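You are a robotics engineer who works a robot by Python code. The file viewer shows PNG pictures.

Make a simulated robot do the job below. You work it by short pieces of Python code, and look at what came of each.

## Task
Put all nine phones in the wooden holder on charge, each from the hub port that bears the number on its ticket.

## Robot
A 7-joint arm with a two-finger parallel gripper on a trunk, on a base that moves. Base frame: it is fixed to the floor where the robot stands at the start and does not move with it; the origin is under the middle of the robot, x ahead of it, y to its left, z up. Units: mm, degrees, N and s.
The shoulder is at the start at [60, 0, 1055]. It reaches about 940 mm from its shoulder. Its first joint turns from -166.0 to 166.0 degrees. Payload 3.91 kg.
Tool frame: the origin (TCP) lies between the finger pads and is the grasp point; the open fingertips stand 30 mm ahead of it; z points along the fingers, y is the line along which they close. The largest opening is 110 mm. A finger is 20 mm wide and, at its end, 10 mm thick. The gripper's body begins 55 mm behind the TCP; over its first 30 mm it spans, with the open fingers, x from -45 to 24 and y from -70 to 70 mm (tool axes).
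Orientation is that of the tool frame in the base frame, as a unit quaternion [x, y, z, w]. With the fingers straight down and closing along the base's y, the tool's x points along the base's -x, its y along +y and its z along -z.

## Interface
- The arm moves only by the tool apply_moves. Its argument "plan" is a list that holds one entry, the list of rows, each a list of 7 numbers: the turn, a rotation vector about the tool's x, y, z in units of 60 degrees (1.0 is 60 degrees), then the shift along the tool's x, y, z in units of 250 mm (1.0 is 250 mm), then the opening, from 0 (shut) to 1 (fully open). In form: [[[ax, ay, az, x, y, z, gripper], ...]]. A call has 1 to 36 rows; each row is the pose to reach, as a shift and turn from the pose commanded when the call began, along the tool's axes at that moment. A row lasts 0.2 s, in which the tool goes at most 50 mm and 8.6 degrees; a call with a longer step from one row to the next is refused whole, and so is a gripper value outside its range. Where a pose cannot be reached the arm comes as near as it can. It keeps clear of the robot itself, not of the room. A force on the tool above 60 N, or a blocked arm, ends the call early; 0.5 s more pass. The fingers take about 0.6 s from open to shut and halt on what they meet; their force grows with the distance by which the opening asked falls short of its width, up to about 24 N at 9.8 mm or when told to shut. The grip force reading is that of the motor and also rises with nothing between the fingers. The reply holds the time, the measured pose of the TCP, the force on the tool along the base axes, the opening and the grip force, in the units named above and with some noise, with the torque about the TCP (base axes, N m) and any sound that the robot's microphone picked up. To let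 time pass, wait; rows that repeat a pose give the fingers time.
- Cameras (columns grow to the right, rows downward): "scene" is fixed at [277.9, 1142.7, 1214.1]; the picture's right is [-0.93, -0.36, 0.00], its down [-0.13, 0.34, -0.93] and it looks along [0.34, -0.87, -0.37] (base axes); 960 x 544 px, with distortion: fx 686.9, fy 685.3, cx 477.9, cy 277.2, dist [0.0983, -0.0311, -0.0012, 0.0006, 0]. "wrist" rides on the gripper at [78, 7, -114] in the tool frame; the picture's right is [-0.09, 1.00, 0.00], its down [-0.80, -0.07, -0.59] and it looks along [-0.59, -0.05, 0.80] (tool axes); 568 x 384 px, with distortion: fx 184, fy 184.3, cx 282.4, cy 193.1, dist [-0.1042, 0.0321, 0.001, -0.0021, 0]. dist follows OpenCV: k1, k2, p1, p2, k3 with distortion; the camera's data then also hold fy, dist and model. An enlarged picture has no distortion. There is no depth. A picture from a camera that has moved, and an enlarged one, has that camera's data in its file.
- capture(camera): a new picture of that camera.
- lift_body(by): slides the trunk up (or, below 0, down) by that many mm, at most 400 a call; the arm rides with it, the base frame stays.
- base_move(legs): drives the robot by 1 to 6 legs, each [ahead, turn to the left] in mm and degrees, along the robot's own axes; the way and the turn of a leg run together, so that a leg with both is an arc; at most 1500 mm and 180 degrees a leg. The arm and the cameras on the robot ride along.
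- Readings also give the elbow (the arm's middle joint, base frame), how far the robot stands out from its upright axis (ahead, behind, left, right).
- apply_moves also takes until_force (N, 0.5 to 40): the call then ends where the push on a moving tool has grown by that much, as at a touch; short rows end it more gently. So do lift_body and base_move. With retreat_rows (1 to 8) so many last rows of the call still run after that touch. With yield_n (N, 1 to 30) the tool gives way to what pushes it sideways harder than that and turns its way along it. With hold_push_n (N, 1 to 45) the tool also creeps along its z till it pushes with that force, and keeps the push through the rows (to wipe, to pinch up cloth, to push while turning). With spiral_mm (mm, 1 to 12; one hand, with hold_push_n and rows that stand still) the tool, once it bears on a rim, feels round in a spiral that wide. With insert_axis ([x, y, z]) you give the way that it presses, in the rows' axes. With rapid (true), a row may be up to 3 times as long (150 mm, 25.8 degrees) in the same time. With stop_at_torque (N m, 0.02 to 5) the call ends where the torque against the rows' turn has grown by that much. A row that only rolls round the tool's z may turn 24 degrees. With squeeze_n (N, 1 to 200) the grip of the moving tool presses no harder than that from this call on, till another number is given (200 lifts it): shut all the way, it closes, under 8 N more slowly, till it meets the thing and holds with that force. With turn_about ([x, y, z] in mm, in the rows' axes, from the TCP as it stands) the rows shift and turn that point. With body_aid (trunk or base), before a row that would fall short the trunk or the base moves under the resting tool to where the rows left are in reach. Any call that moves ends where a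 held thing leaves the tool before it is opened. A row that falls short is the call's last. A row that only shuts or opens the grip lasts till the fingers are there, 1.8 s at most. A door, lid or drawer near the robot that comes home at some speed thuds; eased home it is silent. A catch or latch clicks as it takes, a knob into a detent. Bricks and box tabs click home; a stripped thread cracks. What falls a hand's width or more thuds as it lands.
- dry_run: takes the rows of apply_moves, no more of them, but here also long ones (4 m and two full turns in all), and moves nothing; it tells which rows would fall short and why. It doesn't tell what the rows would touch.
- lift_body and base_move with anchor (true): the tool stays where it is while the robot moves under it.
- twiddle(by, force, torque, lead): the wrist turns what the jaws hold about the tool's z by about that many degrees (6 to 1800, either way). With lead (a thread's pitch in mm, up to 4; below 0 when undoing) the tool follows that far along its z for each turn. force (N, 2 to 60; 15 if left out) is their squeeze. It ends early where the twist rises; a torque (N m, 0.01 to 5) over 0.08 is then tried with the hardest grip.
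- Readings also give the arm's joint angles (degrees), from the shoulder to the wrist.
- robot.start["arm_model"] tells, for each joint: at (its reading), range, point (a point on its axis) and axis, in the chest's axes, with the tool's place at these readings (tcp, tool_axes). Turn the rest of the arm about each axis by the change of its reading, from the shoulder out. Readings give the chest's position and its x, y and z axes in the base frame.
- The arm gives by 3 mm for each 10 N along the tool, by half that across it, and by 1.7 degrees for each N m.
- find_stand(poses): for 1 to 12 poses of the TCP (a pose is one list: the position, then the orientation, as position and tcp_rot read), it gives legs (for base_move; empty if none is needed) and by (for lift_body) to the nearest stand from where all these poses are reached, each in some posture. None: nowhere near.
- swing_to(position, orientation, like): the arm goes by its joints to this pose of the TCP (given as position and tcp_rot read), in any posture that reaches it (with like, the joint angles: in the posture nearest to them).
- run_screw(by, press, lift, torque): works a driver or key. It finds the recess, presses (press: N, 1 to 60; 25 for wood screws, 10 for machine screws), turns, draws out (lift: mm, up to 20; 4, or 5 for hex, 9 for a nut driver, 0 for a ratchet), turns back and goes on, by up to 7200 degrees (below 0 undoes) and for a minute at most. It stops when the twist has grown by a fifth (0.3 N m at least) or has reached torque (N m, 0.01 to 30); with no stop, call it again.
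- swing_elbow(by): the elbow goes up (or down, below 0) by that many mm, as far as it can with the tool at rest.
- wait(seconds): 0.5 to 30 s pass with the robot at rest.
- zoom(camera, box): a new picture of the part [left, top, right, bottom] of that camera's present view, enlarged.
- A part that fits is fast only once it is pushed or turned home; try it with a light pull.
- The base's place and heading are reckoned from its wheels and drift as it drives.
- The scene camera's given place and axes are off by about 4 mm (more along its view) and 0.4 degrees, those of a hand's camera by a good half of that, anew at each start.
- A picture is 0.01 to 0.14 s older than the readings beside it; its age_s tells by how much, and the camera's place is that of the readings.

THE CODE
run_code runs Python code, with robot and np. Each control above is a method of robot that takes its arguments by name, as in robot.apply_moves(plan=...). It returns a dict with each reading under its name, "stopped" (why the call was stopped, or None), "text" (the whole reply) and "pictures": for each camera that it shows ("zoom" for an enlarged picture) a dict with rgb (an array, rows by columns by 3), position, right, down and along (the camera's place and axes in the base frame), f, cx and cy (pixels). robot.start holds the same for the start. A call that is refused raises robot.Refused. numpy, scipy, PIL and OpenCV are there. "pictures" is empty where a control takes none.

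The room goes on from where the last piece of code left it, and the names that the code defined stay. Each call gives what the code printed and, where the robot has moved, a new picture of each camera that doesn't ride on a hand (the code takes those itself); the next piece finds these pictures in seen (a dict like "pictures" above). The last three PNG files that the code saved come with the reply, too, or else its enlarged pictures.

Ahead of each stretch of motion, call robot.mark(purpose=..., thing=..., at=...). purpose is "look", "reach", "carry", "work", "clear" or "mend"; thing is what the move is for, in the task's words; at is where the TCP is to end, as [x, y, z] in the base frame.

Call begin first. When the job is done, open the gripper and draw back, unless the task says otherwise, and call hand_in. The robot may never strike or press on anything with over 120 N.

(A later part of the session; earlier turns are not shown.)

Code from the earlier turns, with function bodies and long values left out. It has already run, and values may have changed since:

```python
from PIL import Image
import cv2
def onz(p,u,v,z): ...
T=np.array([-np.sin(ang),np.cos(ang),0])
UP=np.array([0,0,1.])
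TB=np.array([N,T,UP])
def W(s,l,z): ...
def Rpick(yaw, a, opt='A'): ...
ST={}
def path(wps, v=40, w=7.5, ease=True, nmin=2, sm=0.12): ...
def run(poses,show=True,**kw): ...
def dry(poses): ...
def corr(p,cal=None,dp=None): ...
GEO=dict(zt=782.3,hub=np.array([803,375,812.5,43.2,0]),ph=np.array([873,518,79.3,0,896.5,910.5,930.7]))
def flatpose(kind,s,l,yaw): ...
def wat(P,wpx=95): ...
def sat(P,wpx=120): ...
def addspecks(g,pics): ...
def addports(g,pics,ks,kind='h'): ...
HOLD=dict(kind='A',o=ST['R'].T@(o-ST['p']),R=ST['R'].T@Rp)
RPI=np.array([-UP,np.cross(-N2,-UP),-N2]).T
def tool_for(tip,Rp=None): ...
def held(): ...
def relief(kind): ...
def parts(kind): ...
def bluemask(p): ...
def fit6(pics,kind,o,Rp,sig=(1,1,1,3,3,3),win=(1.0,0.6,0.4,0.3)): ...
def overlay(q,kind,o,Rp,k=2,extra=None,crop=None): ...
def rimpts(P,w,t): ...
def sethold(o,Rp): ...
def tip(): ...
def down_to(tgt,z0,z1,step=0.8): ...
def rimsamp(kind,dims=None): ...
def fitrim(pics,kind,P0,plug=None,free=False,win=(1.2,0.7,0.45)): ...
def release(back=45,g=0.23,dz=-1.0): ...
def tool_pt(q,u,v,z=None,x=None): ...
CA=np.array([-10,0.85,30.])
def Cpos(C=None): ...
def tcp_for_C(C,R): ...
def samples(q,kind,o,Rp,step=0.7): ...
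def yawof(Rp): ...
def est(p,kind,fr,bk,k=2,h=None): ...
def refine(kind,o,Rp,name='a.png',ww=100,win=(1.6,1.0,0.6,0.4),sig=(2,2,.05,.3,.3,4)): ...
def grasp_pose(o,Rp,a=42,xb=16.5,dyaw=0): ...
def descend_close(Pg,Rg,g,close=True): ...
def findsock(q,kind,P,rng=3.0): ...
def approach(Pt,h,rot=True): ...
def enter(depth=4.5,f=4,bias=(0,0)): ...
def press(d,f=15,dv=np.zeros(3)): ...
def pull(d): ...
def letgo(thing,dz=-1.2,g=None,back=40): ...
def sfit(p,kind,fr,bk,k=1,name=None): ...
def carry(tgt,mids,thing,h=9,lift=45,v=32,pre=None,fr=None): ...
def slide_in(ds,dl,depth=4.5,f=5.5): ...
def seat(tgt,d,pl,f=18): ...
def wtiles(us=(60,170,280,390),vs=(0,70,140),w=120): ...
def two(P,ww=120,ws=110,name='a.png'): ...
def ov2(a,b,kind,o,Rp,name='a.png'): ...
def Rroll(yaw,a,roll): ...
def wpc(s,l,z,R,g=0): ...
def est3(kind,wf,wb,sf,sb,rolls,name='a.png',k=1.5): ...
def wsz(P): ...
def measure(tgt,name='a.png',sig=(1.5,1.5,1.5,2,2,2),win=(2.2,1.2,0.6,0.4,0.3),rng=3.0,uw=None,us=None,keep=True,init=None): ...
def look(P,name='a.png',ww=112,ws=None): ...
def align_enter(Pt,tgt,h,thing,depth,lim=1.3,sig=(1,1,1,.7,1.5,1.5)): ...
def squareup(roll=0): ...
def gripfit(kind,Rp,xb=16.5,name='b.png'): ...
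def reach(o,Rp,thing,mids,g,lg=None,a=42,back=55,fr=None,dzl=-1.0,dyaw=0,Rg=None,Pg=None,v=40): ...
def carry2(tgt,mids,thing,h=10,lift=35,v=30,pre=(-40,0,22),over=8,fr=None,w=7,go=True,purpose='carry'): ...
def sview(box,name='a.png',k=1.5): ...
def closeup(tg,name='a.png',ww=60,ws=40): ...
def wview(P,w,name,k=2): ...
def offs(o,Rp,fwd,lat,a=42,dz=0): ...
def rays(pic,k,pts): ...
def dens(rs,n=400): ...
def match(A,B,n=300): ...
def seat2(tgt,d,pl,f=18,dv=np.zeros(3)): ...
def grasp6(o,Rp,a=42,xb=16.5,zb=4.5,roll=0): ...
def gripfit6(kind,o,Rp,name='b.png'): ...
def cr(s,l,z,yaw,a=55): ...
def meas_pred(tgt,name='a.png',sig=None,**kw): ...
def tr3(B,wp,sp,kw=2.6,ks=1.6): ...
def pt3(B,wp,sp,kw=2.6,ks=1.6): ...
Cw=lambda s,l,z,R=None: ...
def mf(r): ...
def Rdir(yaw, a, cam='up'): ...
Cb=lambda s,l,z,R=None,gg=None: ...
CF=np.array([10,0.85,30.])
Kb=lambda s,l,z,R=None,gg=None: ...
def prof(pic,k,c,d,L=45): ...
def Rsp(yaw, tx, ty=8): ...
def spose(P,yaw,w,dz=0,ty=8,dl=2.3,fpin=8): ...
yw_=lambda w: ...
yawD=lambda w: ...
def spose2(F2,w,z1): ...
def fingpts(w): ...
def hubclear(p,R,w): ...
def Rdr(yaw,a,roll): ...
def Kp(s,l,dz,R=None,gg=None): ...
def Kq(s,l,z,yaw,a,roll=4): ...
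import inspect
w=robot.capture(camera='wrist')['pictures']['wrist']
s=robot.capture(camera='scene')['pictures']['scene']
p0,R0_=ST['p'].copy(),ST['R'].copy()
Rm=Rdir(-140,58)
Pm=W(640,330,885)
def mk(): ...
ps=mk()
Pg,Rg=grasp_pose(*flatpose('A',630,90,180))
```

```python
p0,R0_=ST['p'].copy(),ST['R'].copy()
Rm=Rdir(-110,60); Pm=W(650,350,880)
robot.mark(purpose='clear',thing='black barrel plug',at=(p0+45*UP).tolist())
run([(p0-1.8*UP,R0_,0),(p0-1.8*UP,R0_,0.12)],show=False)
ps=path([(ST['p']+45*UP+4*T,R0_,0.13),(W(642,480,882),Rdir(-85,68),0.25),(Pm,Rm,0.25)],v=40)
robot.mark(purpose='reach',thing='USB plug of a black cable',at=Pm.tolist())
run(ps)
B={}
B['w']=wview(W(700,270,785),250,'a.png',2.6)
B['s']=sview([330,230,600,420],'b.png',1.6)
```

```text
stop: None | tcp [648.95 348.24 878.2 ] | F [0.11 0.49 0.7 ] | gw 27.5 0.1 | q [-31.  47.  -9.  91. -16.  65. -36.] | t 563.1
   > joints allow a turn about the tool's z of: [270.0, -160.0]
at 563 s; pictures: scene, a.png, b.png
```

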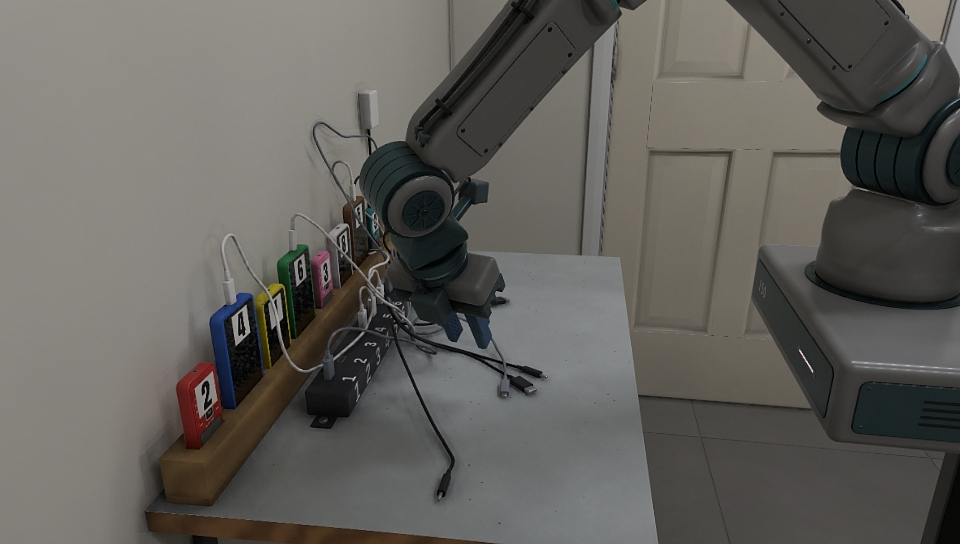

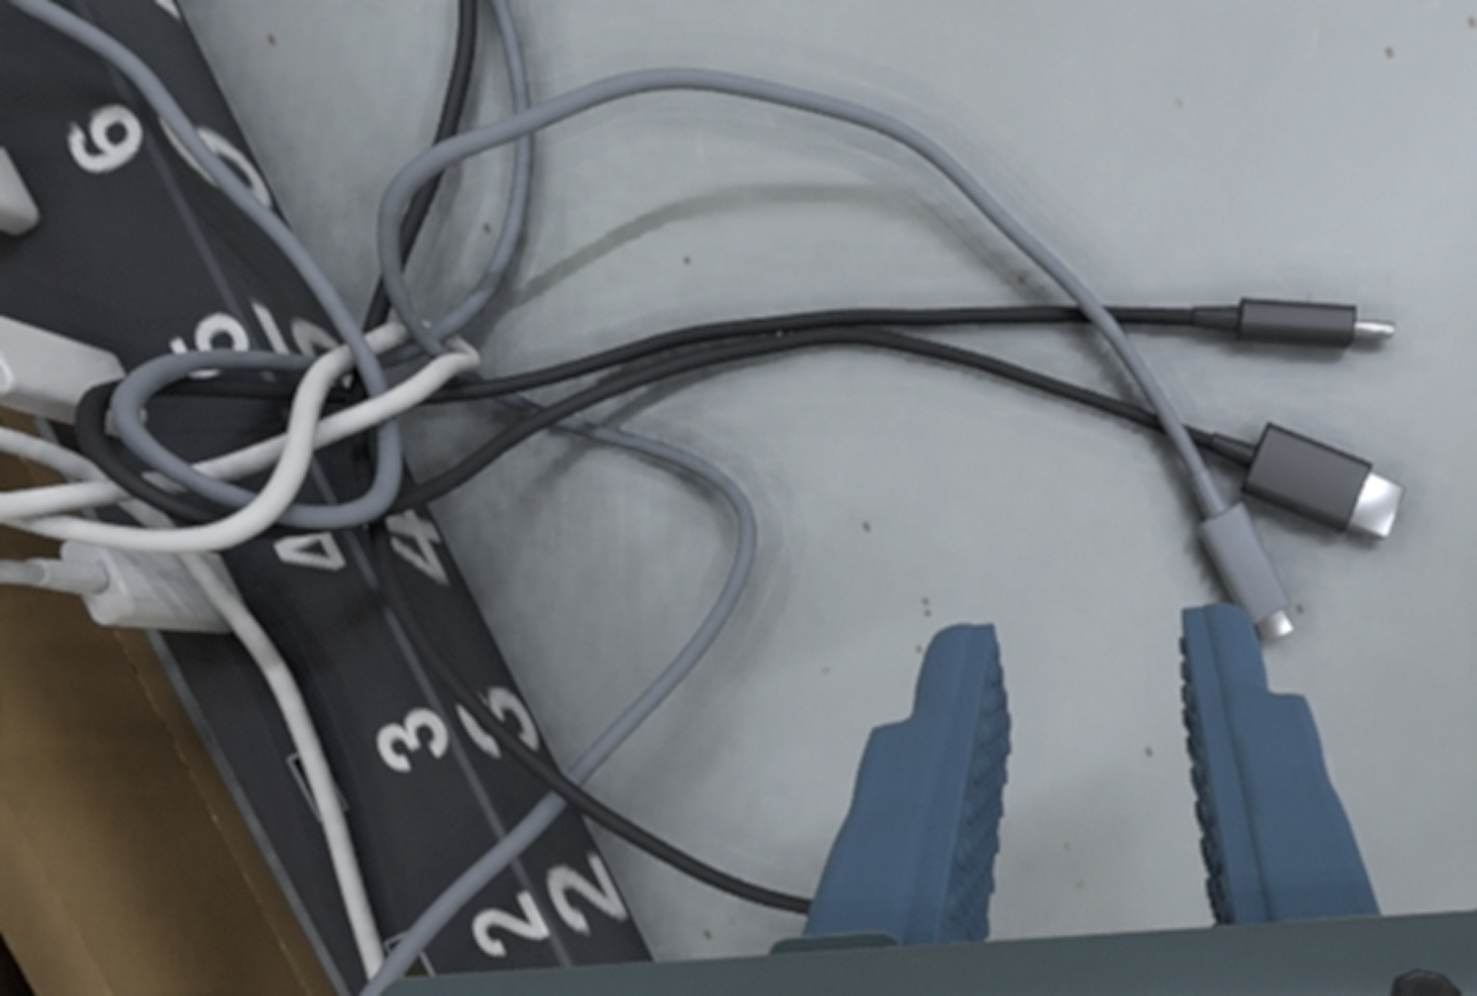

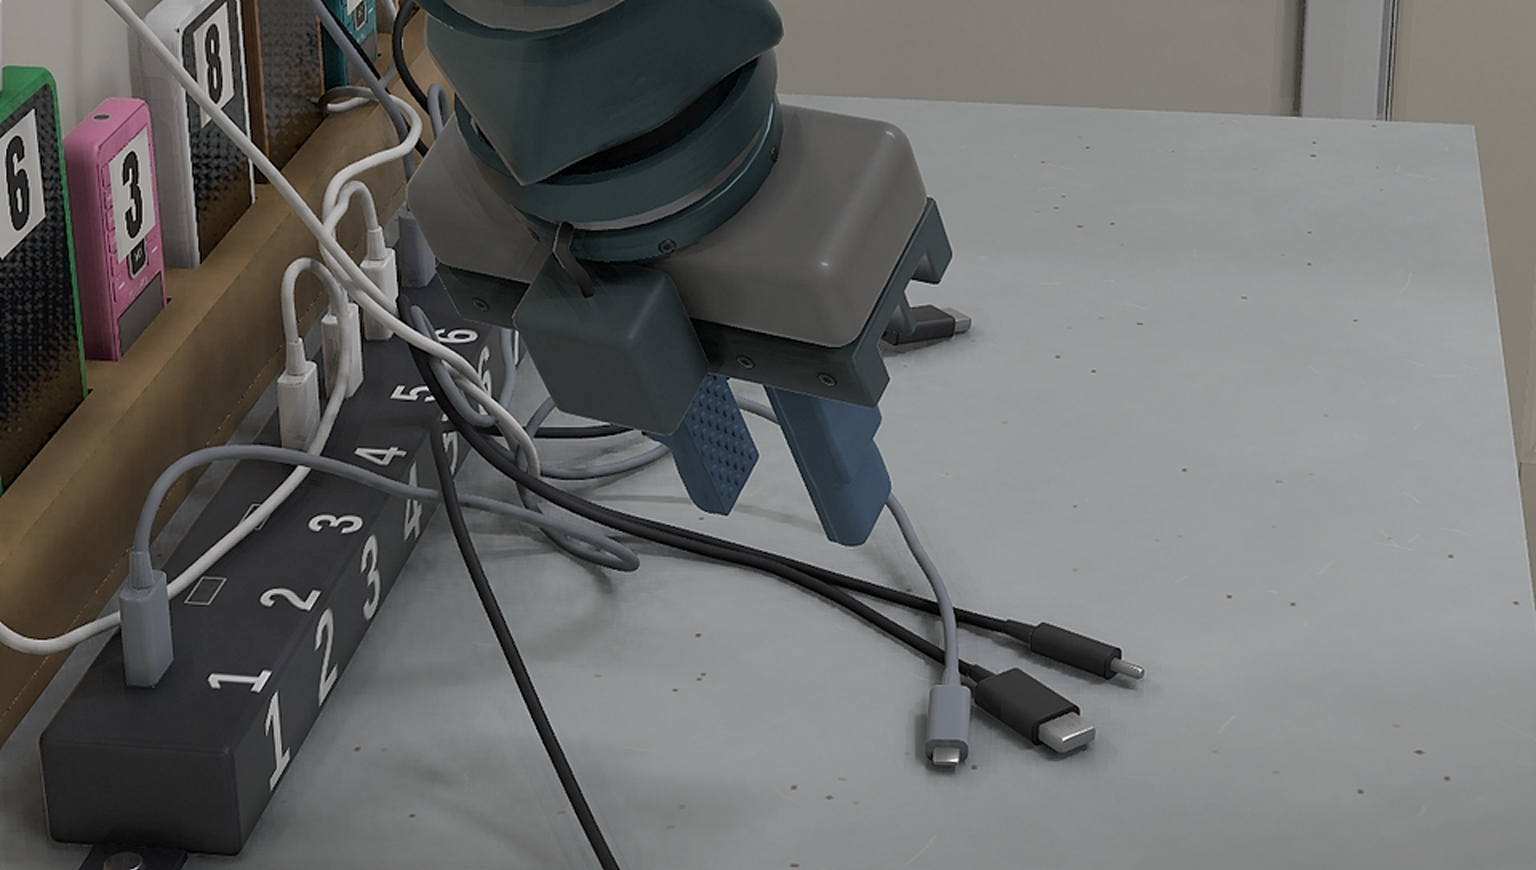

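```python
def bright(z,name,k,g=0.55):
    Image.fromarray(cv2.resize(np.clip(255*(z['rgb']/255.)**g,0,255).astype(np.uint8),None,fx=k,fy=k,interpolation=cv2.INTER_CUBIC)).save(name); return z
Bz={}
Bz['w']=bright(wat(W(770,228,812),95),'a.png',2.6)
Bz['s']=bright(sat(W(765,232,815),90),'b.png',1.6)
B['w2']=wview(W(700,110,785),200,'c.png',2.2)
```

```text
at 563 s; pictures: a.png, b.png, c.png
```

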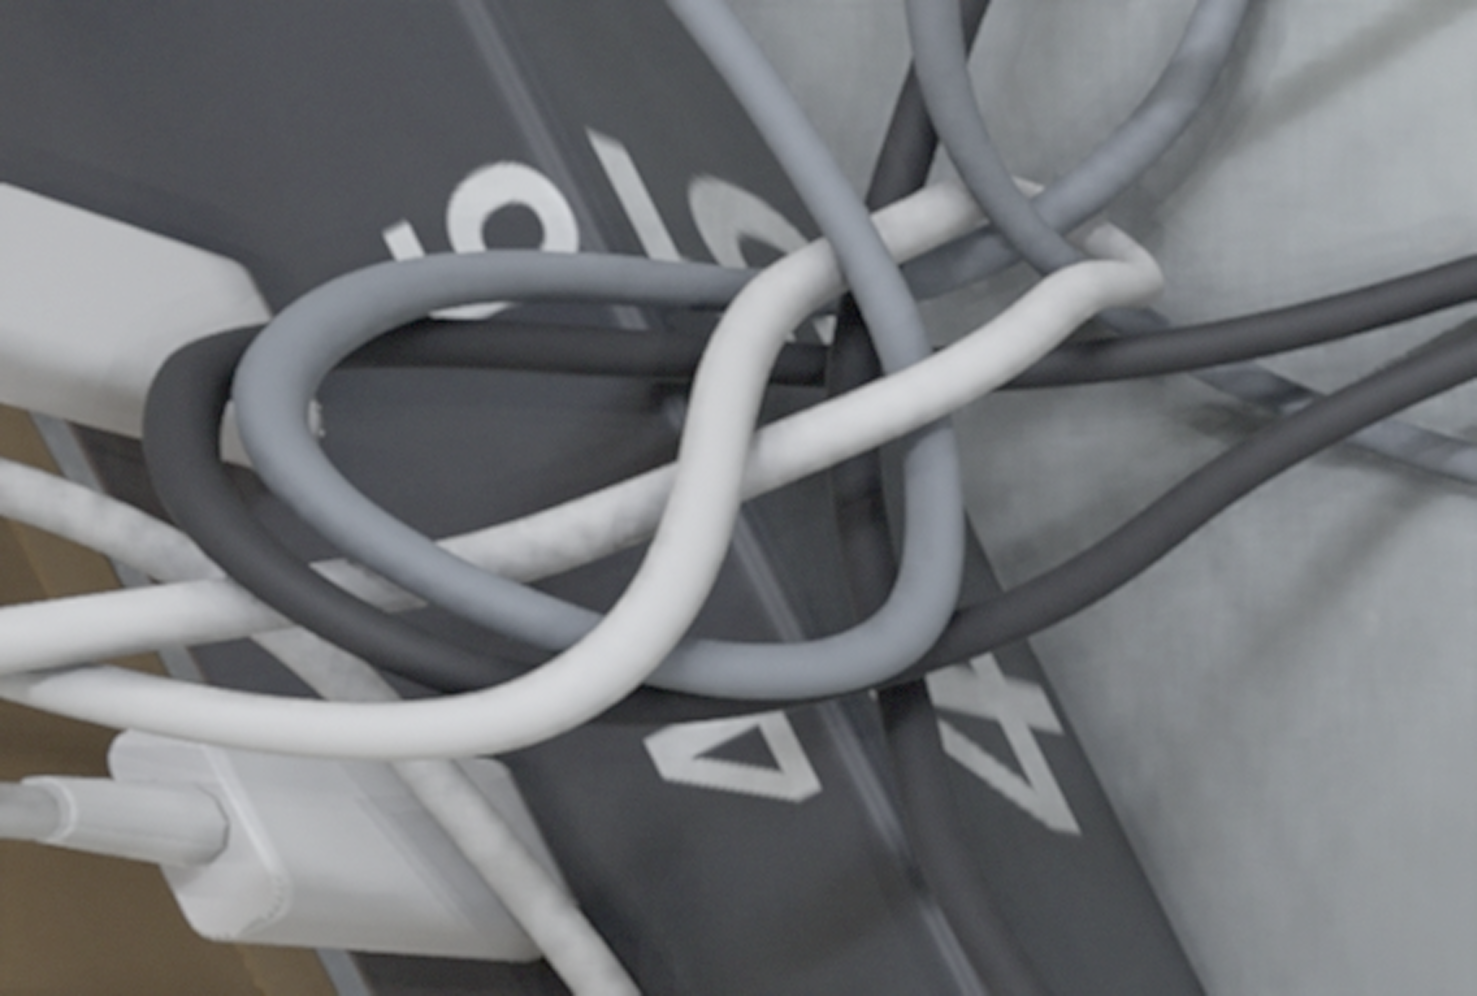

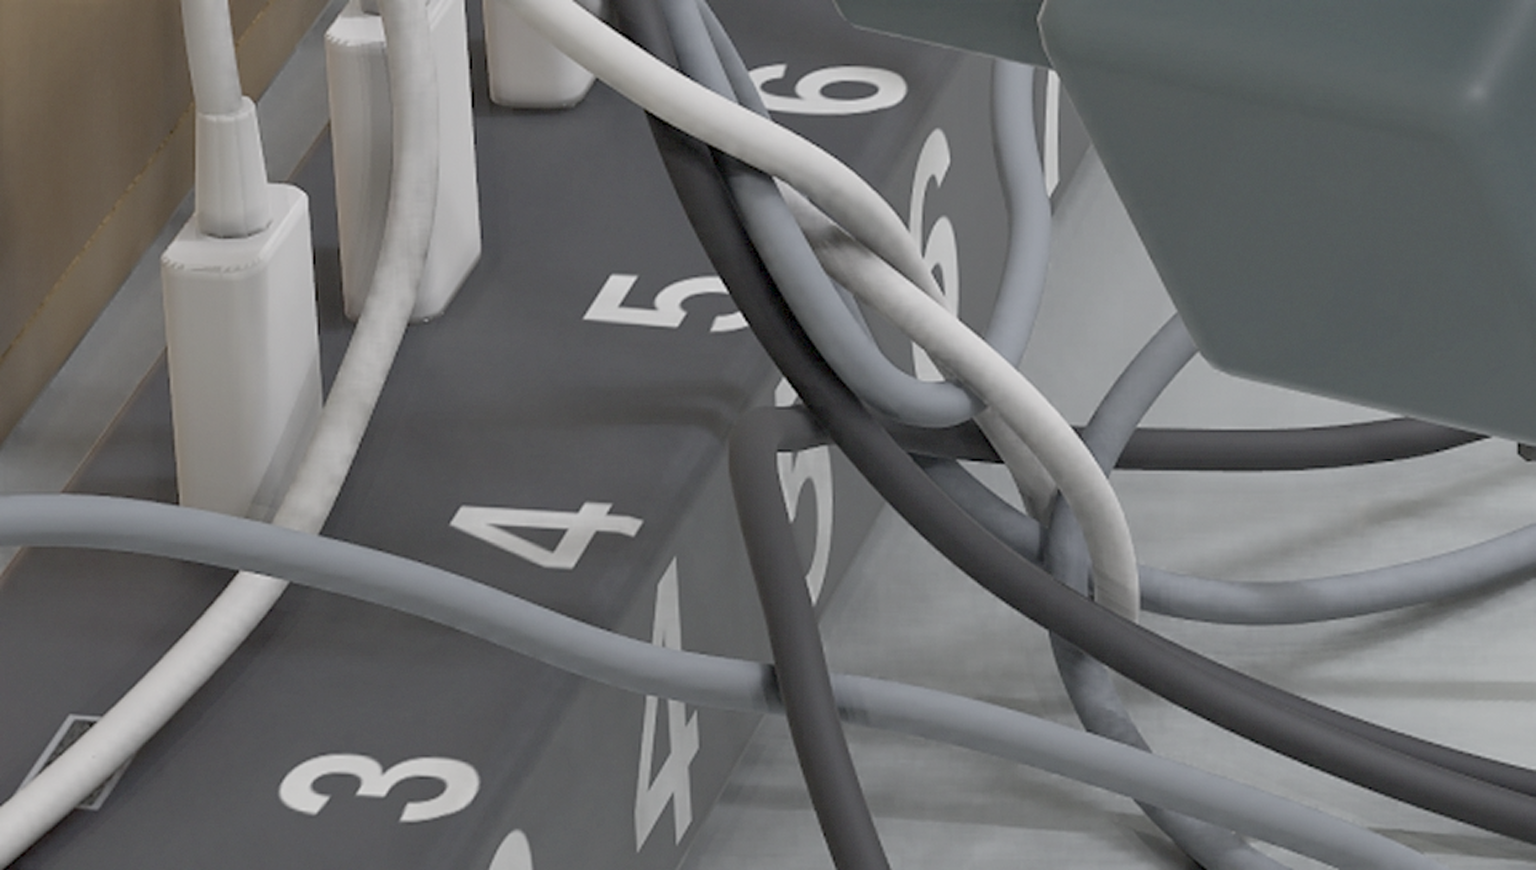

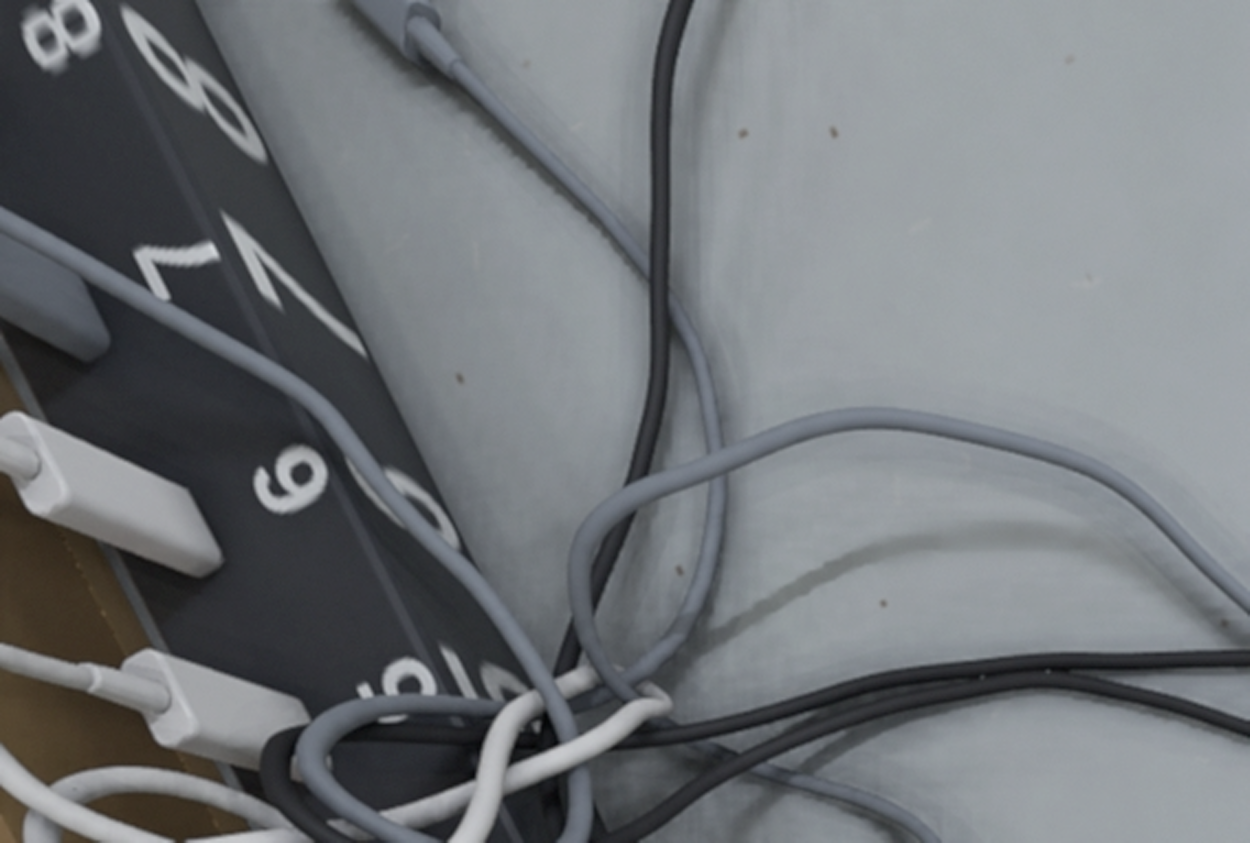

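```python
B['s2']=sview([330,310,600,520],'a.png',1.6)
B['w3']=wview(W(640,90,785),150,'b.png',2.2)
B['w4']=wview(W(615,330,785),110,'c.png',2.2)
print(pt3(B,(365,420),(462,432)), pt3(B,(570,790),(447,497)), pt3(B,(750,540),(636,562)), pt3(B,(85,430),(402,300)))
```

```text
(array([759.3, 225.9, 811. ]), 1.7) (array([740.8, 314.1, 835.7]), 0.1) (array([699. , 277.3, 800. ]), 2.2) (array([773.7, 234.1, 856.9]), 0.5)
at 563 s; pictures: a.png, b.png, c.png
```

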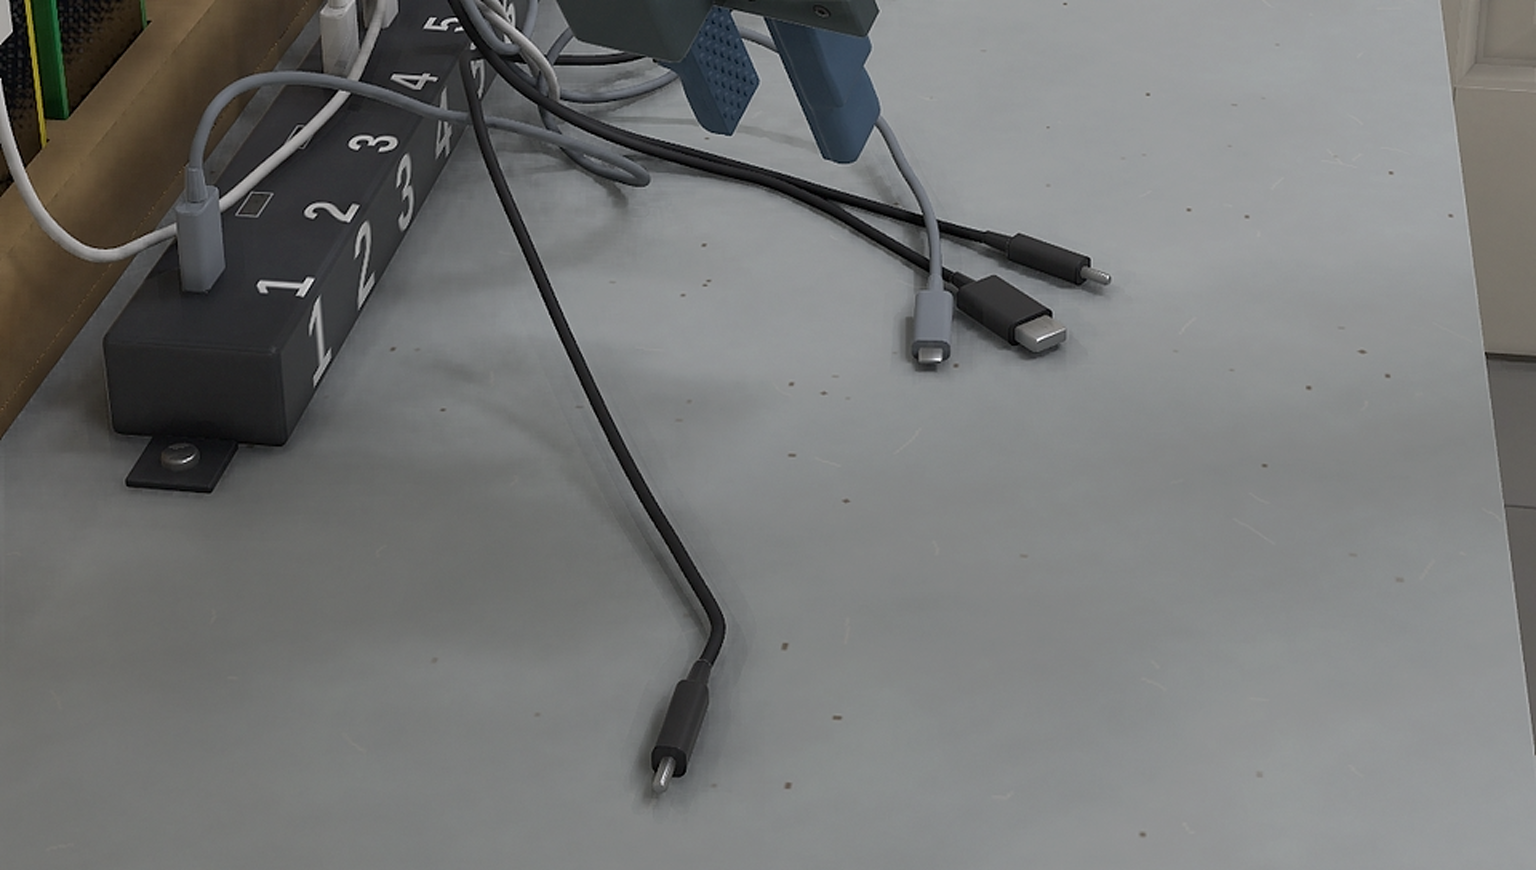

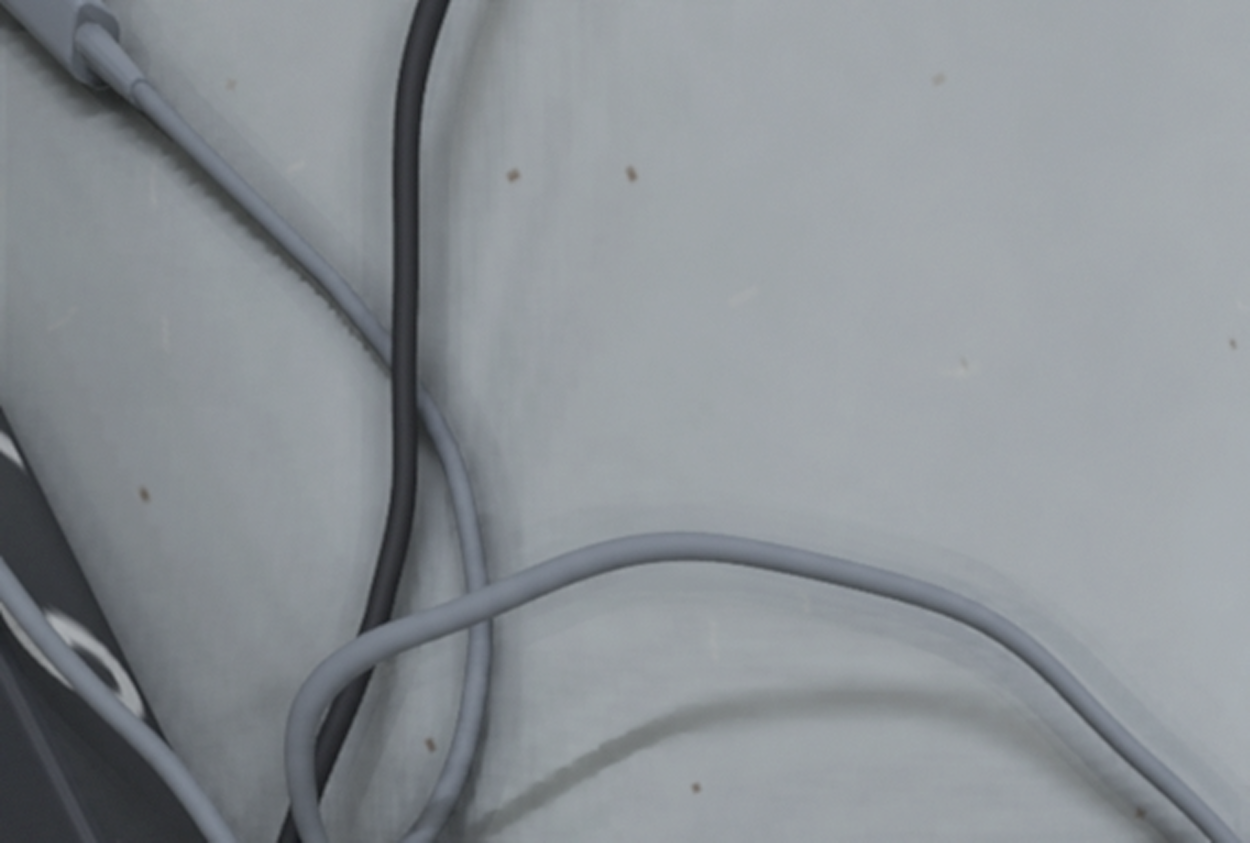

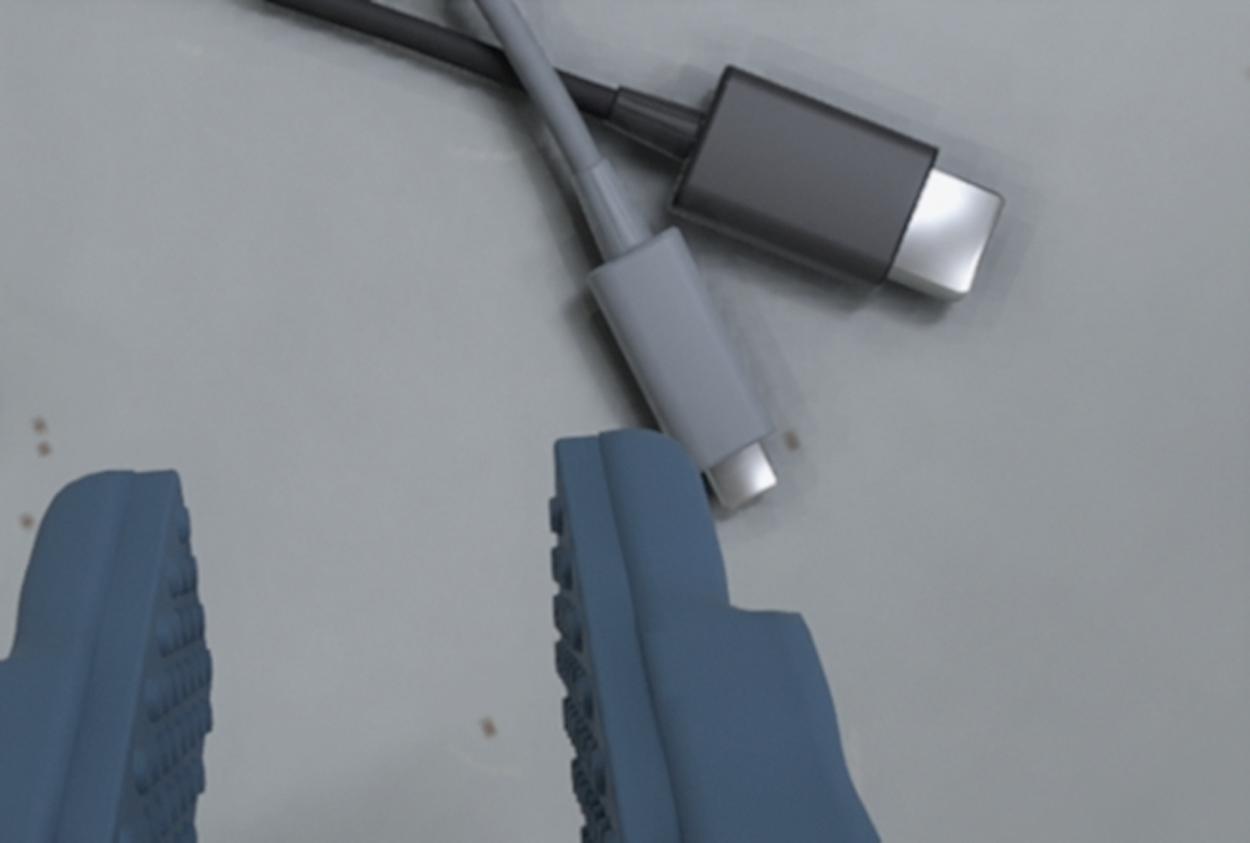

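```python
q=corr(B['s2']); f=lambda u,v,z: TB@onz(q,(u+.5)/1.6-.5,(v+.5)/1.6-.5,z)
print(f(718,630,782),f(703,662,784),f(663,780,784))
pts=[np.array([759.3,225.9,811.]),pt3(B,(380,560),(437,440))[0],np.array([740.8,314.1,835.7]),pt3(B,(800,905),(480,590))[0],f(718,630,782),f(703,662,784)]
print(pts, sum(np.linalg.norm(a-b) for a,b in zip(pts[1:],pts[:-1])))
q=corr(B['s']); f2=lambda u,v,z: TB@onz(q,(u+.5)/1.6-.5,(v+.5)/1.6-.5,z)
print('B2a tip',f2(965,322,784),f2(897,333,784))
q=corr(B['w3']); f3=lambda u,v,z: TB@onz(q,(u+.5)/2.2-.5,(v+.5)/2.2-.5,z)
print([np.round(f3(u,v,z)) for u,v,z in [(290,835,808),(400,550,805),(405,150,795),(435,0,790),(140,90,784),(95,45,785)]])
oG,RG=sfit(B['w4'],'G',(735,452),(635,250),2.2)
oA,RA=sfit(B['w4'],'A',(908,210),(700,133),2.2)
oB,RB=sfit(B['w'],'B',(1355,325),(1240,320),2.6)
```

```text
[642.44 470.84 782.  ] [643.36 486.09 784.  ] [644.82 528.78 784.  ]
[array([759.3, 225.9, 811. ]), array([759.3, 258.1, 824.9]), array([740.8, 314.1, 835.7]), array([718.8, 351.5, 827.8]), array([642.44, 470.84, 782.  ]), array([643.36, 486.09, 784.  ])] 303.4414485429726
B2a tip [626.65  64.53 784.  ] [648.49  76.61 784.  ]
[array([745., 205., 808.]), array([711., 174., 805.]), array([687., 117., 795.]), array([674.,  96., 790.]), array([724.,  79., 784.]), array([727.,  71., 785.])]
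G [603.86 337.46 783.25] 93.0 [ 0.04 -0.19  0.    0.02  0.03 -0.08] [98]
A [576.47 322.1  784.03] 133.8 [ 0.67 -0.31 -0.02  0.08 -1.17 -1.66] [168]
B [563.33 287.82 784.  ] 151.7 [-0.07  0.83  0.    4.4   0.01 -0.67] [120]
at 563 s; pictures: none, as the robot has not moved
```

```python
Pg,Rg=grasp_pose(oG,RG,55,9)
ps=path([(W(625,345,868),Rdir(-175,60),0.2),(Pg+45*UP,Rg,0.16),(Pg+20*UP,Rg,0.16)],v=40)
d=dry(ps)
if d['text'].startswith('every'):
    robot.mark(purpose='reach',thing='small plug of the grey cable lying across the black one',at=Pg.tolist())
    run(ps)
    oG,RG=refine('G',oG,RG,'a.png',win=(2.5,1.6,1,.6,.4),sig=(2,2,.02,.2,.05,4))
    B2w=wview(W(600,320,785),200,'b.png',2)
```

```text
every row is in reach
stop: None | tcp [606.13 321.32 833.73] | F [-0.33  0.8  -0.7 ] | gw 18.2 0.1 | q [-12.  43. -14. 117.  68.  48.  28.] | t 568.4
   > joints allow a turn about the tool's z of: [150.0, -310.0]
plug [606.82 338.58 783.25] 84.9 corr [ 0.97 -3.02 -0.   -0.   -0.   -8.09] [88]
at 568 s; pictures: scene, a.png, b.png
```

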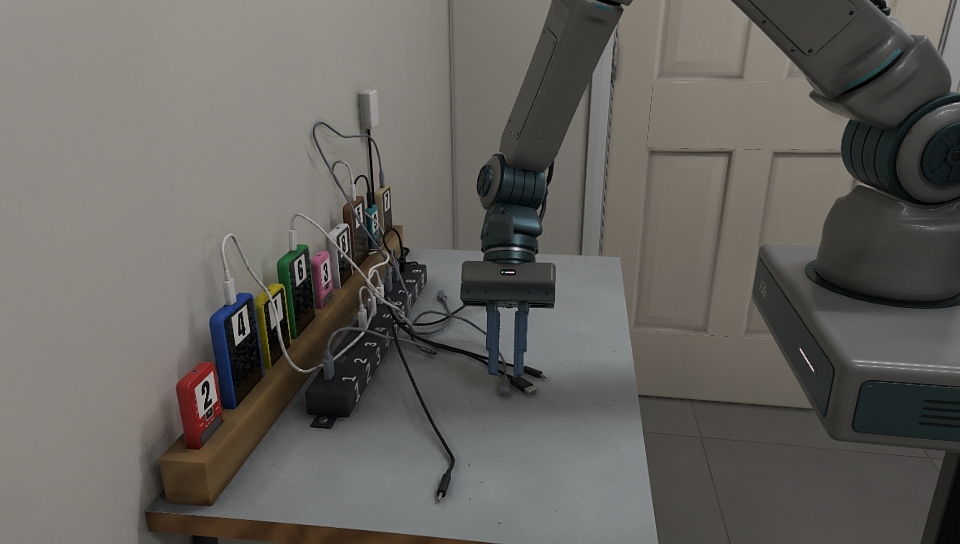

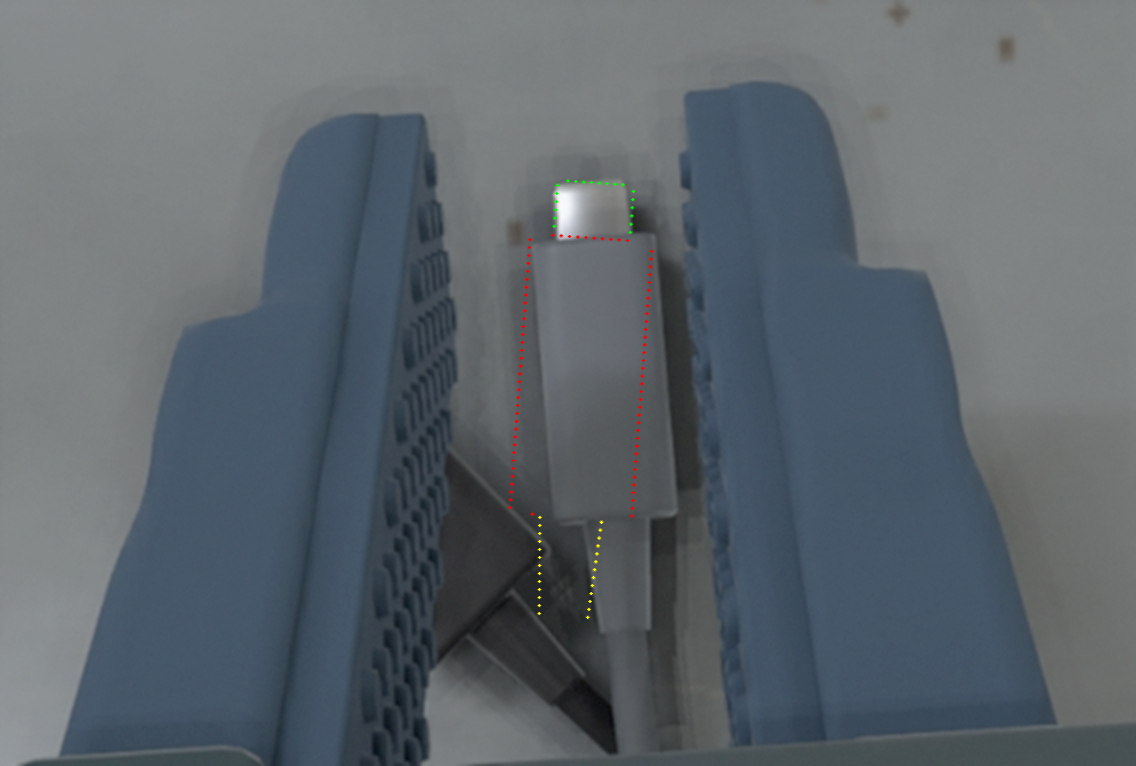

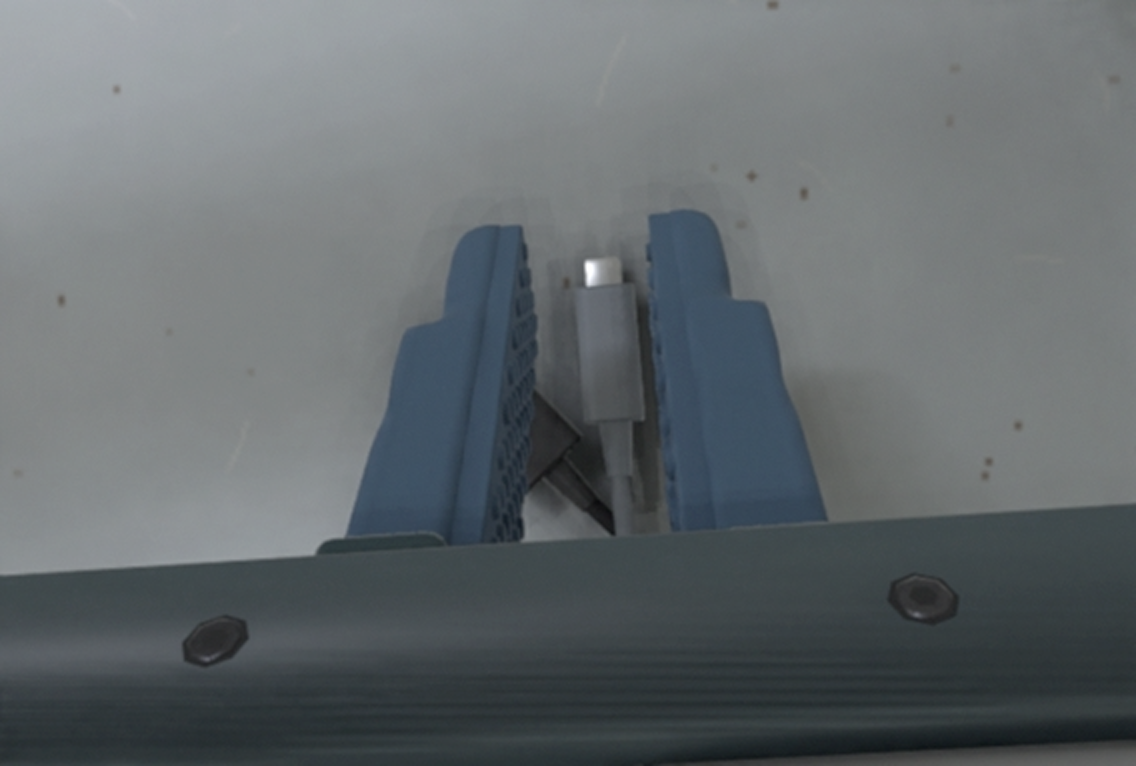

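```python
oG,RG=sfit(ST['pz'],'G',(593,238),(615,517),2,'a.png')
q=corr(ST['pz']); f=lambda u,v,z: TB@onz(q,(u+.5)/2-.5,(v+.5)/2-.5,z)
cA=f(550,552,787); cB=f(447,450,787); print(cA,cB)
for X in (cA,cB):
    v=TB.T@X-oG; print('xb',-v@RG[:,0],'lat',v@RG[:,1])
dd=(cB-cA)/np.linalg.norm(cB-cA)
for k in (10,15,20,25):
    v=TB.T@(cA+k*dd)-oG; print(k,'xb',round(-v@RG[:,0],1),'lat',round(v@RG[:,1],1))
```

```text
G [607.09 338.45 783.26] 94.0 [-0.07  0.03  0.01  0.02  6.85  0.31] [124]
[602.89 310.53 787.  ] [593.78 319.79 787.  ]
xb 27.80399299229603 lat 6.155988651095228
xb 17.99664264562305 lat 14.593043693309712
10 xb 20.3 lat 12.7
15 xb 16.5 lat 15.9
20 xb 12.7 lat 19.1
25 xb 8.9 lat 22.4
at 568 s; pictures: a.png
```

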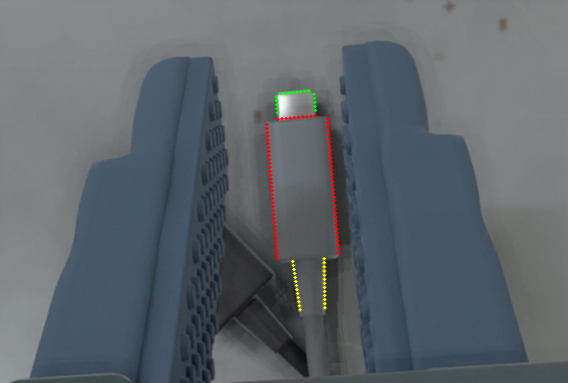

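```python
Pg,Rg=grasp_pose(oG,RG,55,8)
robot.mark(purpose='reach',thing='small plug of the grey cable lying across the black one',at=Pg.tolist())
ok=descend_close(Pg,Rg,0.15)
print(ok,ST['gw'])
if ok and 8<ST['gw']<12:
    HOLD['kind']='G'; sethold(oG,RG)
    o2,R2=flatpose('G',572,222,152); Pd,Rd=grasp_pose(o2,R2,55,8)
    ps=path([(ST['p']+26*UP,ST['R'],0),cr(590,280,815,125,55),(Pd+16*UP,Rd,0),(Pd+1.2*UP,Rd,0)],v=25,w=7)
    d=dry(ps)
    if d['text'].startswith('every'):
        robot.mark(purpose='carry',thing='small plug of the grey cable, off the black cable',at=Pd.tolist())
        run(ps); sview([330,230,600,420],'a.png',1.6)
```

```text
stop: stopped in row 8: the force on the tool changed by as much as was asked; the commanded pose now lies on the row's line, as far along as the tool got | tcp [605.99 320.58 811.64] | F [-1.    0.54  0.4 ] | gw 16.1 0.1 | q [-12.  46. -14. 116.  71.  48.  24.] | t 570.5
   > joints allow a turn about the tool's z of: [150.0, -310.0]
   > stopped in row 8: the force on the tool changed by as much as was asked; the commanded pose now lies on the row's line, as far along as the tool got
C [606.18 329.52 781.29]
stop: None | tcp [606.11 320.56 811.64] | F [-0.61  0.04  1.1 ] | gw 9.9 24.0 | q [-12.  46. -14. 116.  71.  48.  24.] | t 571.2
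   > mean force: [0.09, -0.39, 0.22]
   > joints allow a turn about the tool's z of: [150.0, -310.0]
True 9.9
every row is in reach
stop: None | tcp [585.47 212.41 809.21] | F [-0.55  2.49  5.9 ] | gw 9.8 24.1 | q [ -8.  53. -18. 100.  29.  67.  -0.] | t 574.0
   > joints allow a turn about the tool's z of: [200.0, -250.0]
at 574 s; pictures: scene, a.png
```

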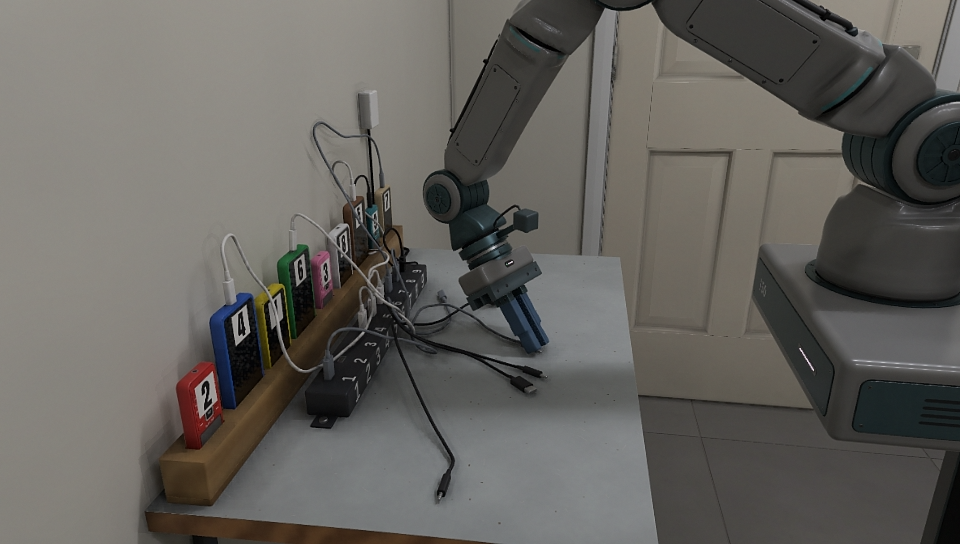

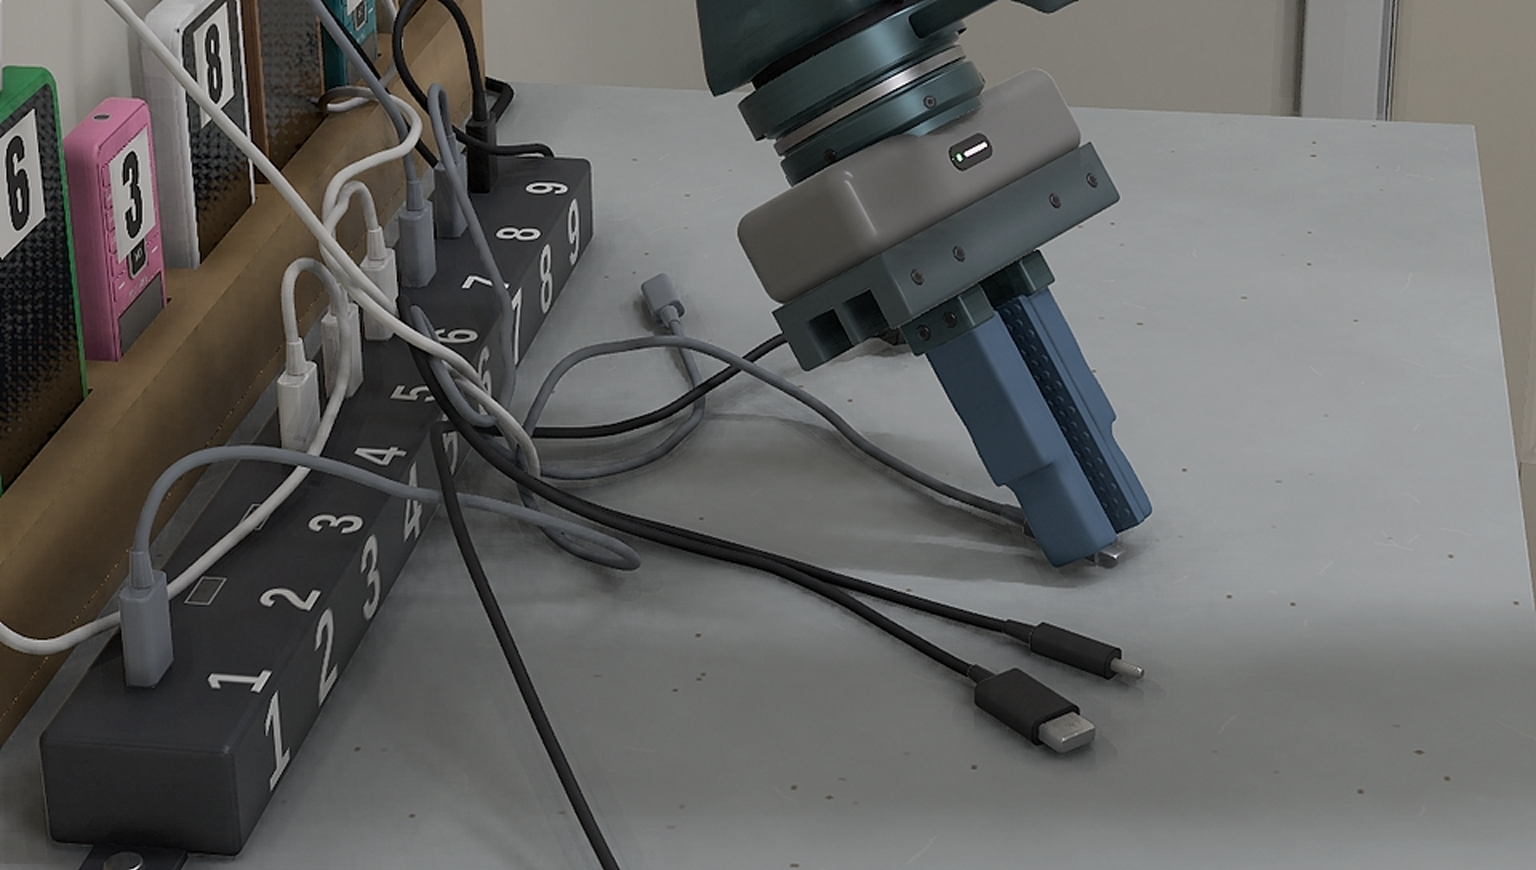

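```python
oA,RA=flatpose('A',579.3,323.2,134.5)
r=reach(oA,RA,'USB plug of the short black cable, for port 3',[W(600,260,860)],0.25,lg='small plug of the grey cable',a=42,back=40,dzl=0.8)
if r is not None:
    oA,RA=refine('A',oA,RA,'a.png',win=(2.5,1.6,1,.6,.4),sig=(2,2,.02,.2,.05,4))
    sview([300,250,480,400],'b.png',1.5)
```

```text
7 every row is in reach
stop: None | tcp [601.94 299.96 827.12] | F [-0.26 -0.25 -1.  ] | gw 27.3 0.0 | q [ -8.  55. -13.  96.  42.  76.  15.] | t 576.5
   > joints allow a turn about the tool's z of: [170.0, -270.0]
plug [578.52 321.45 784.05] 133.7 corr [-0.7   1.78  0.    0.2  -0.   -0.82] [170]
at 577 s; pictures: scene, a.png, b.png
```

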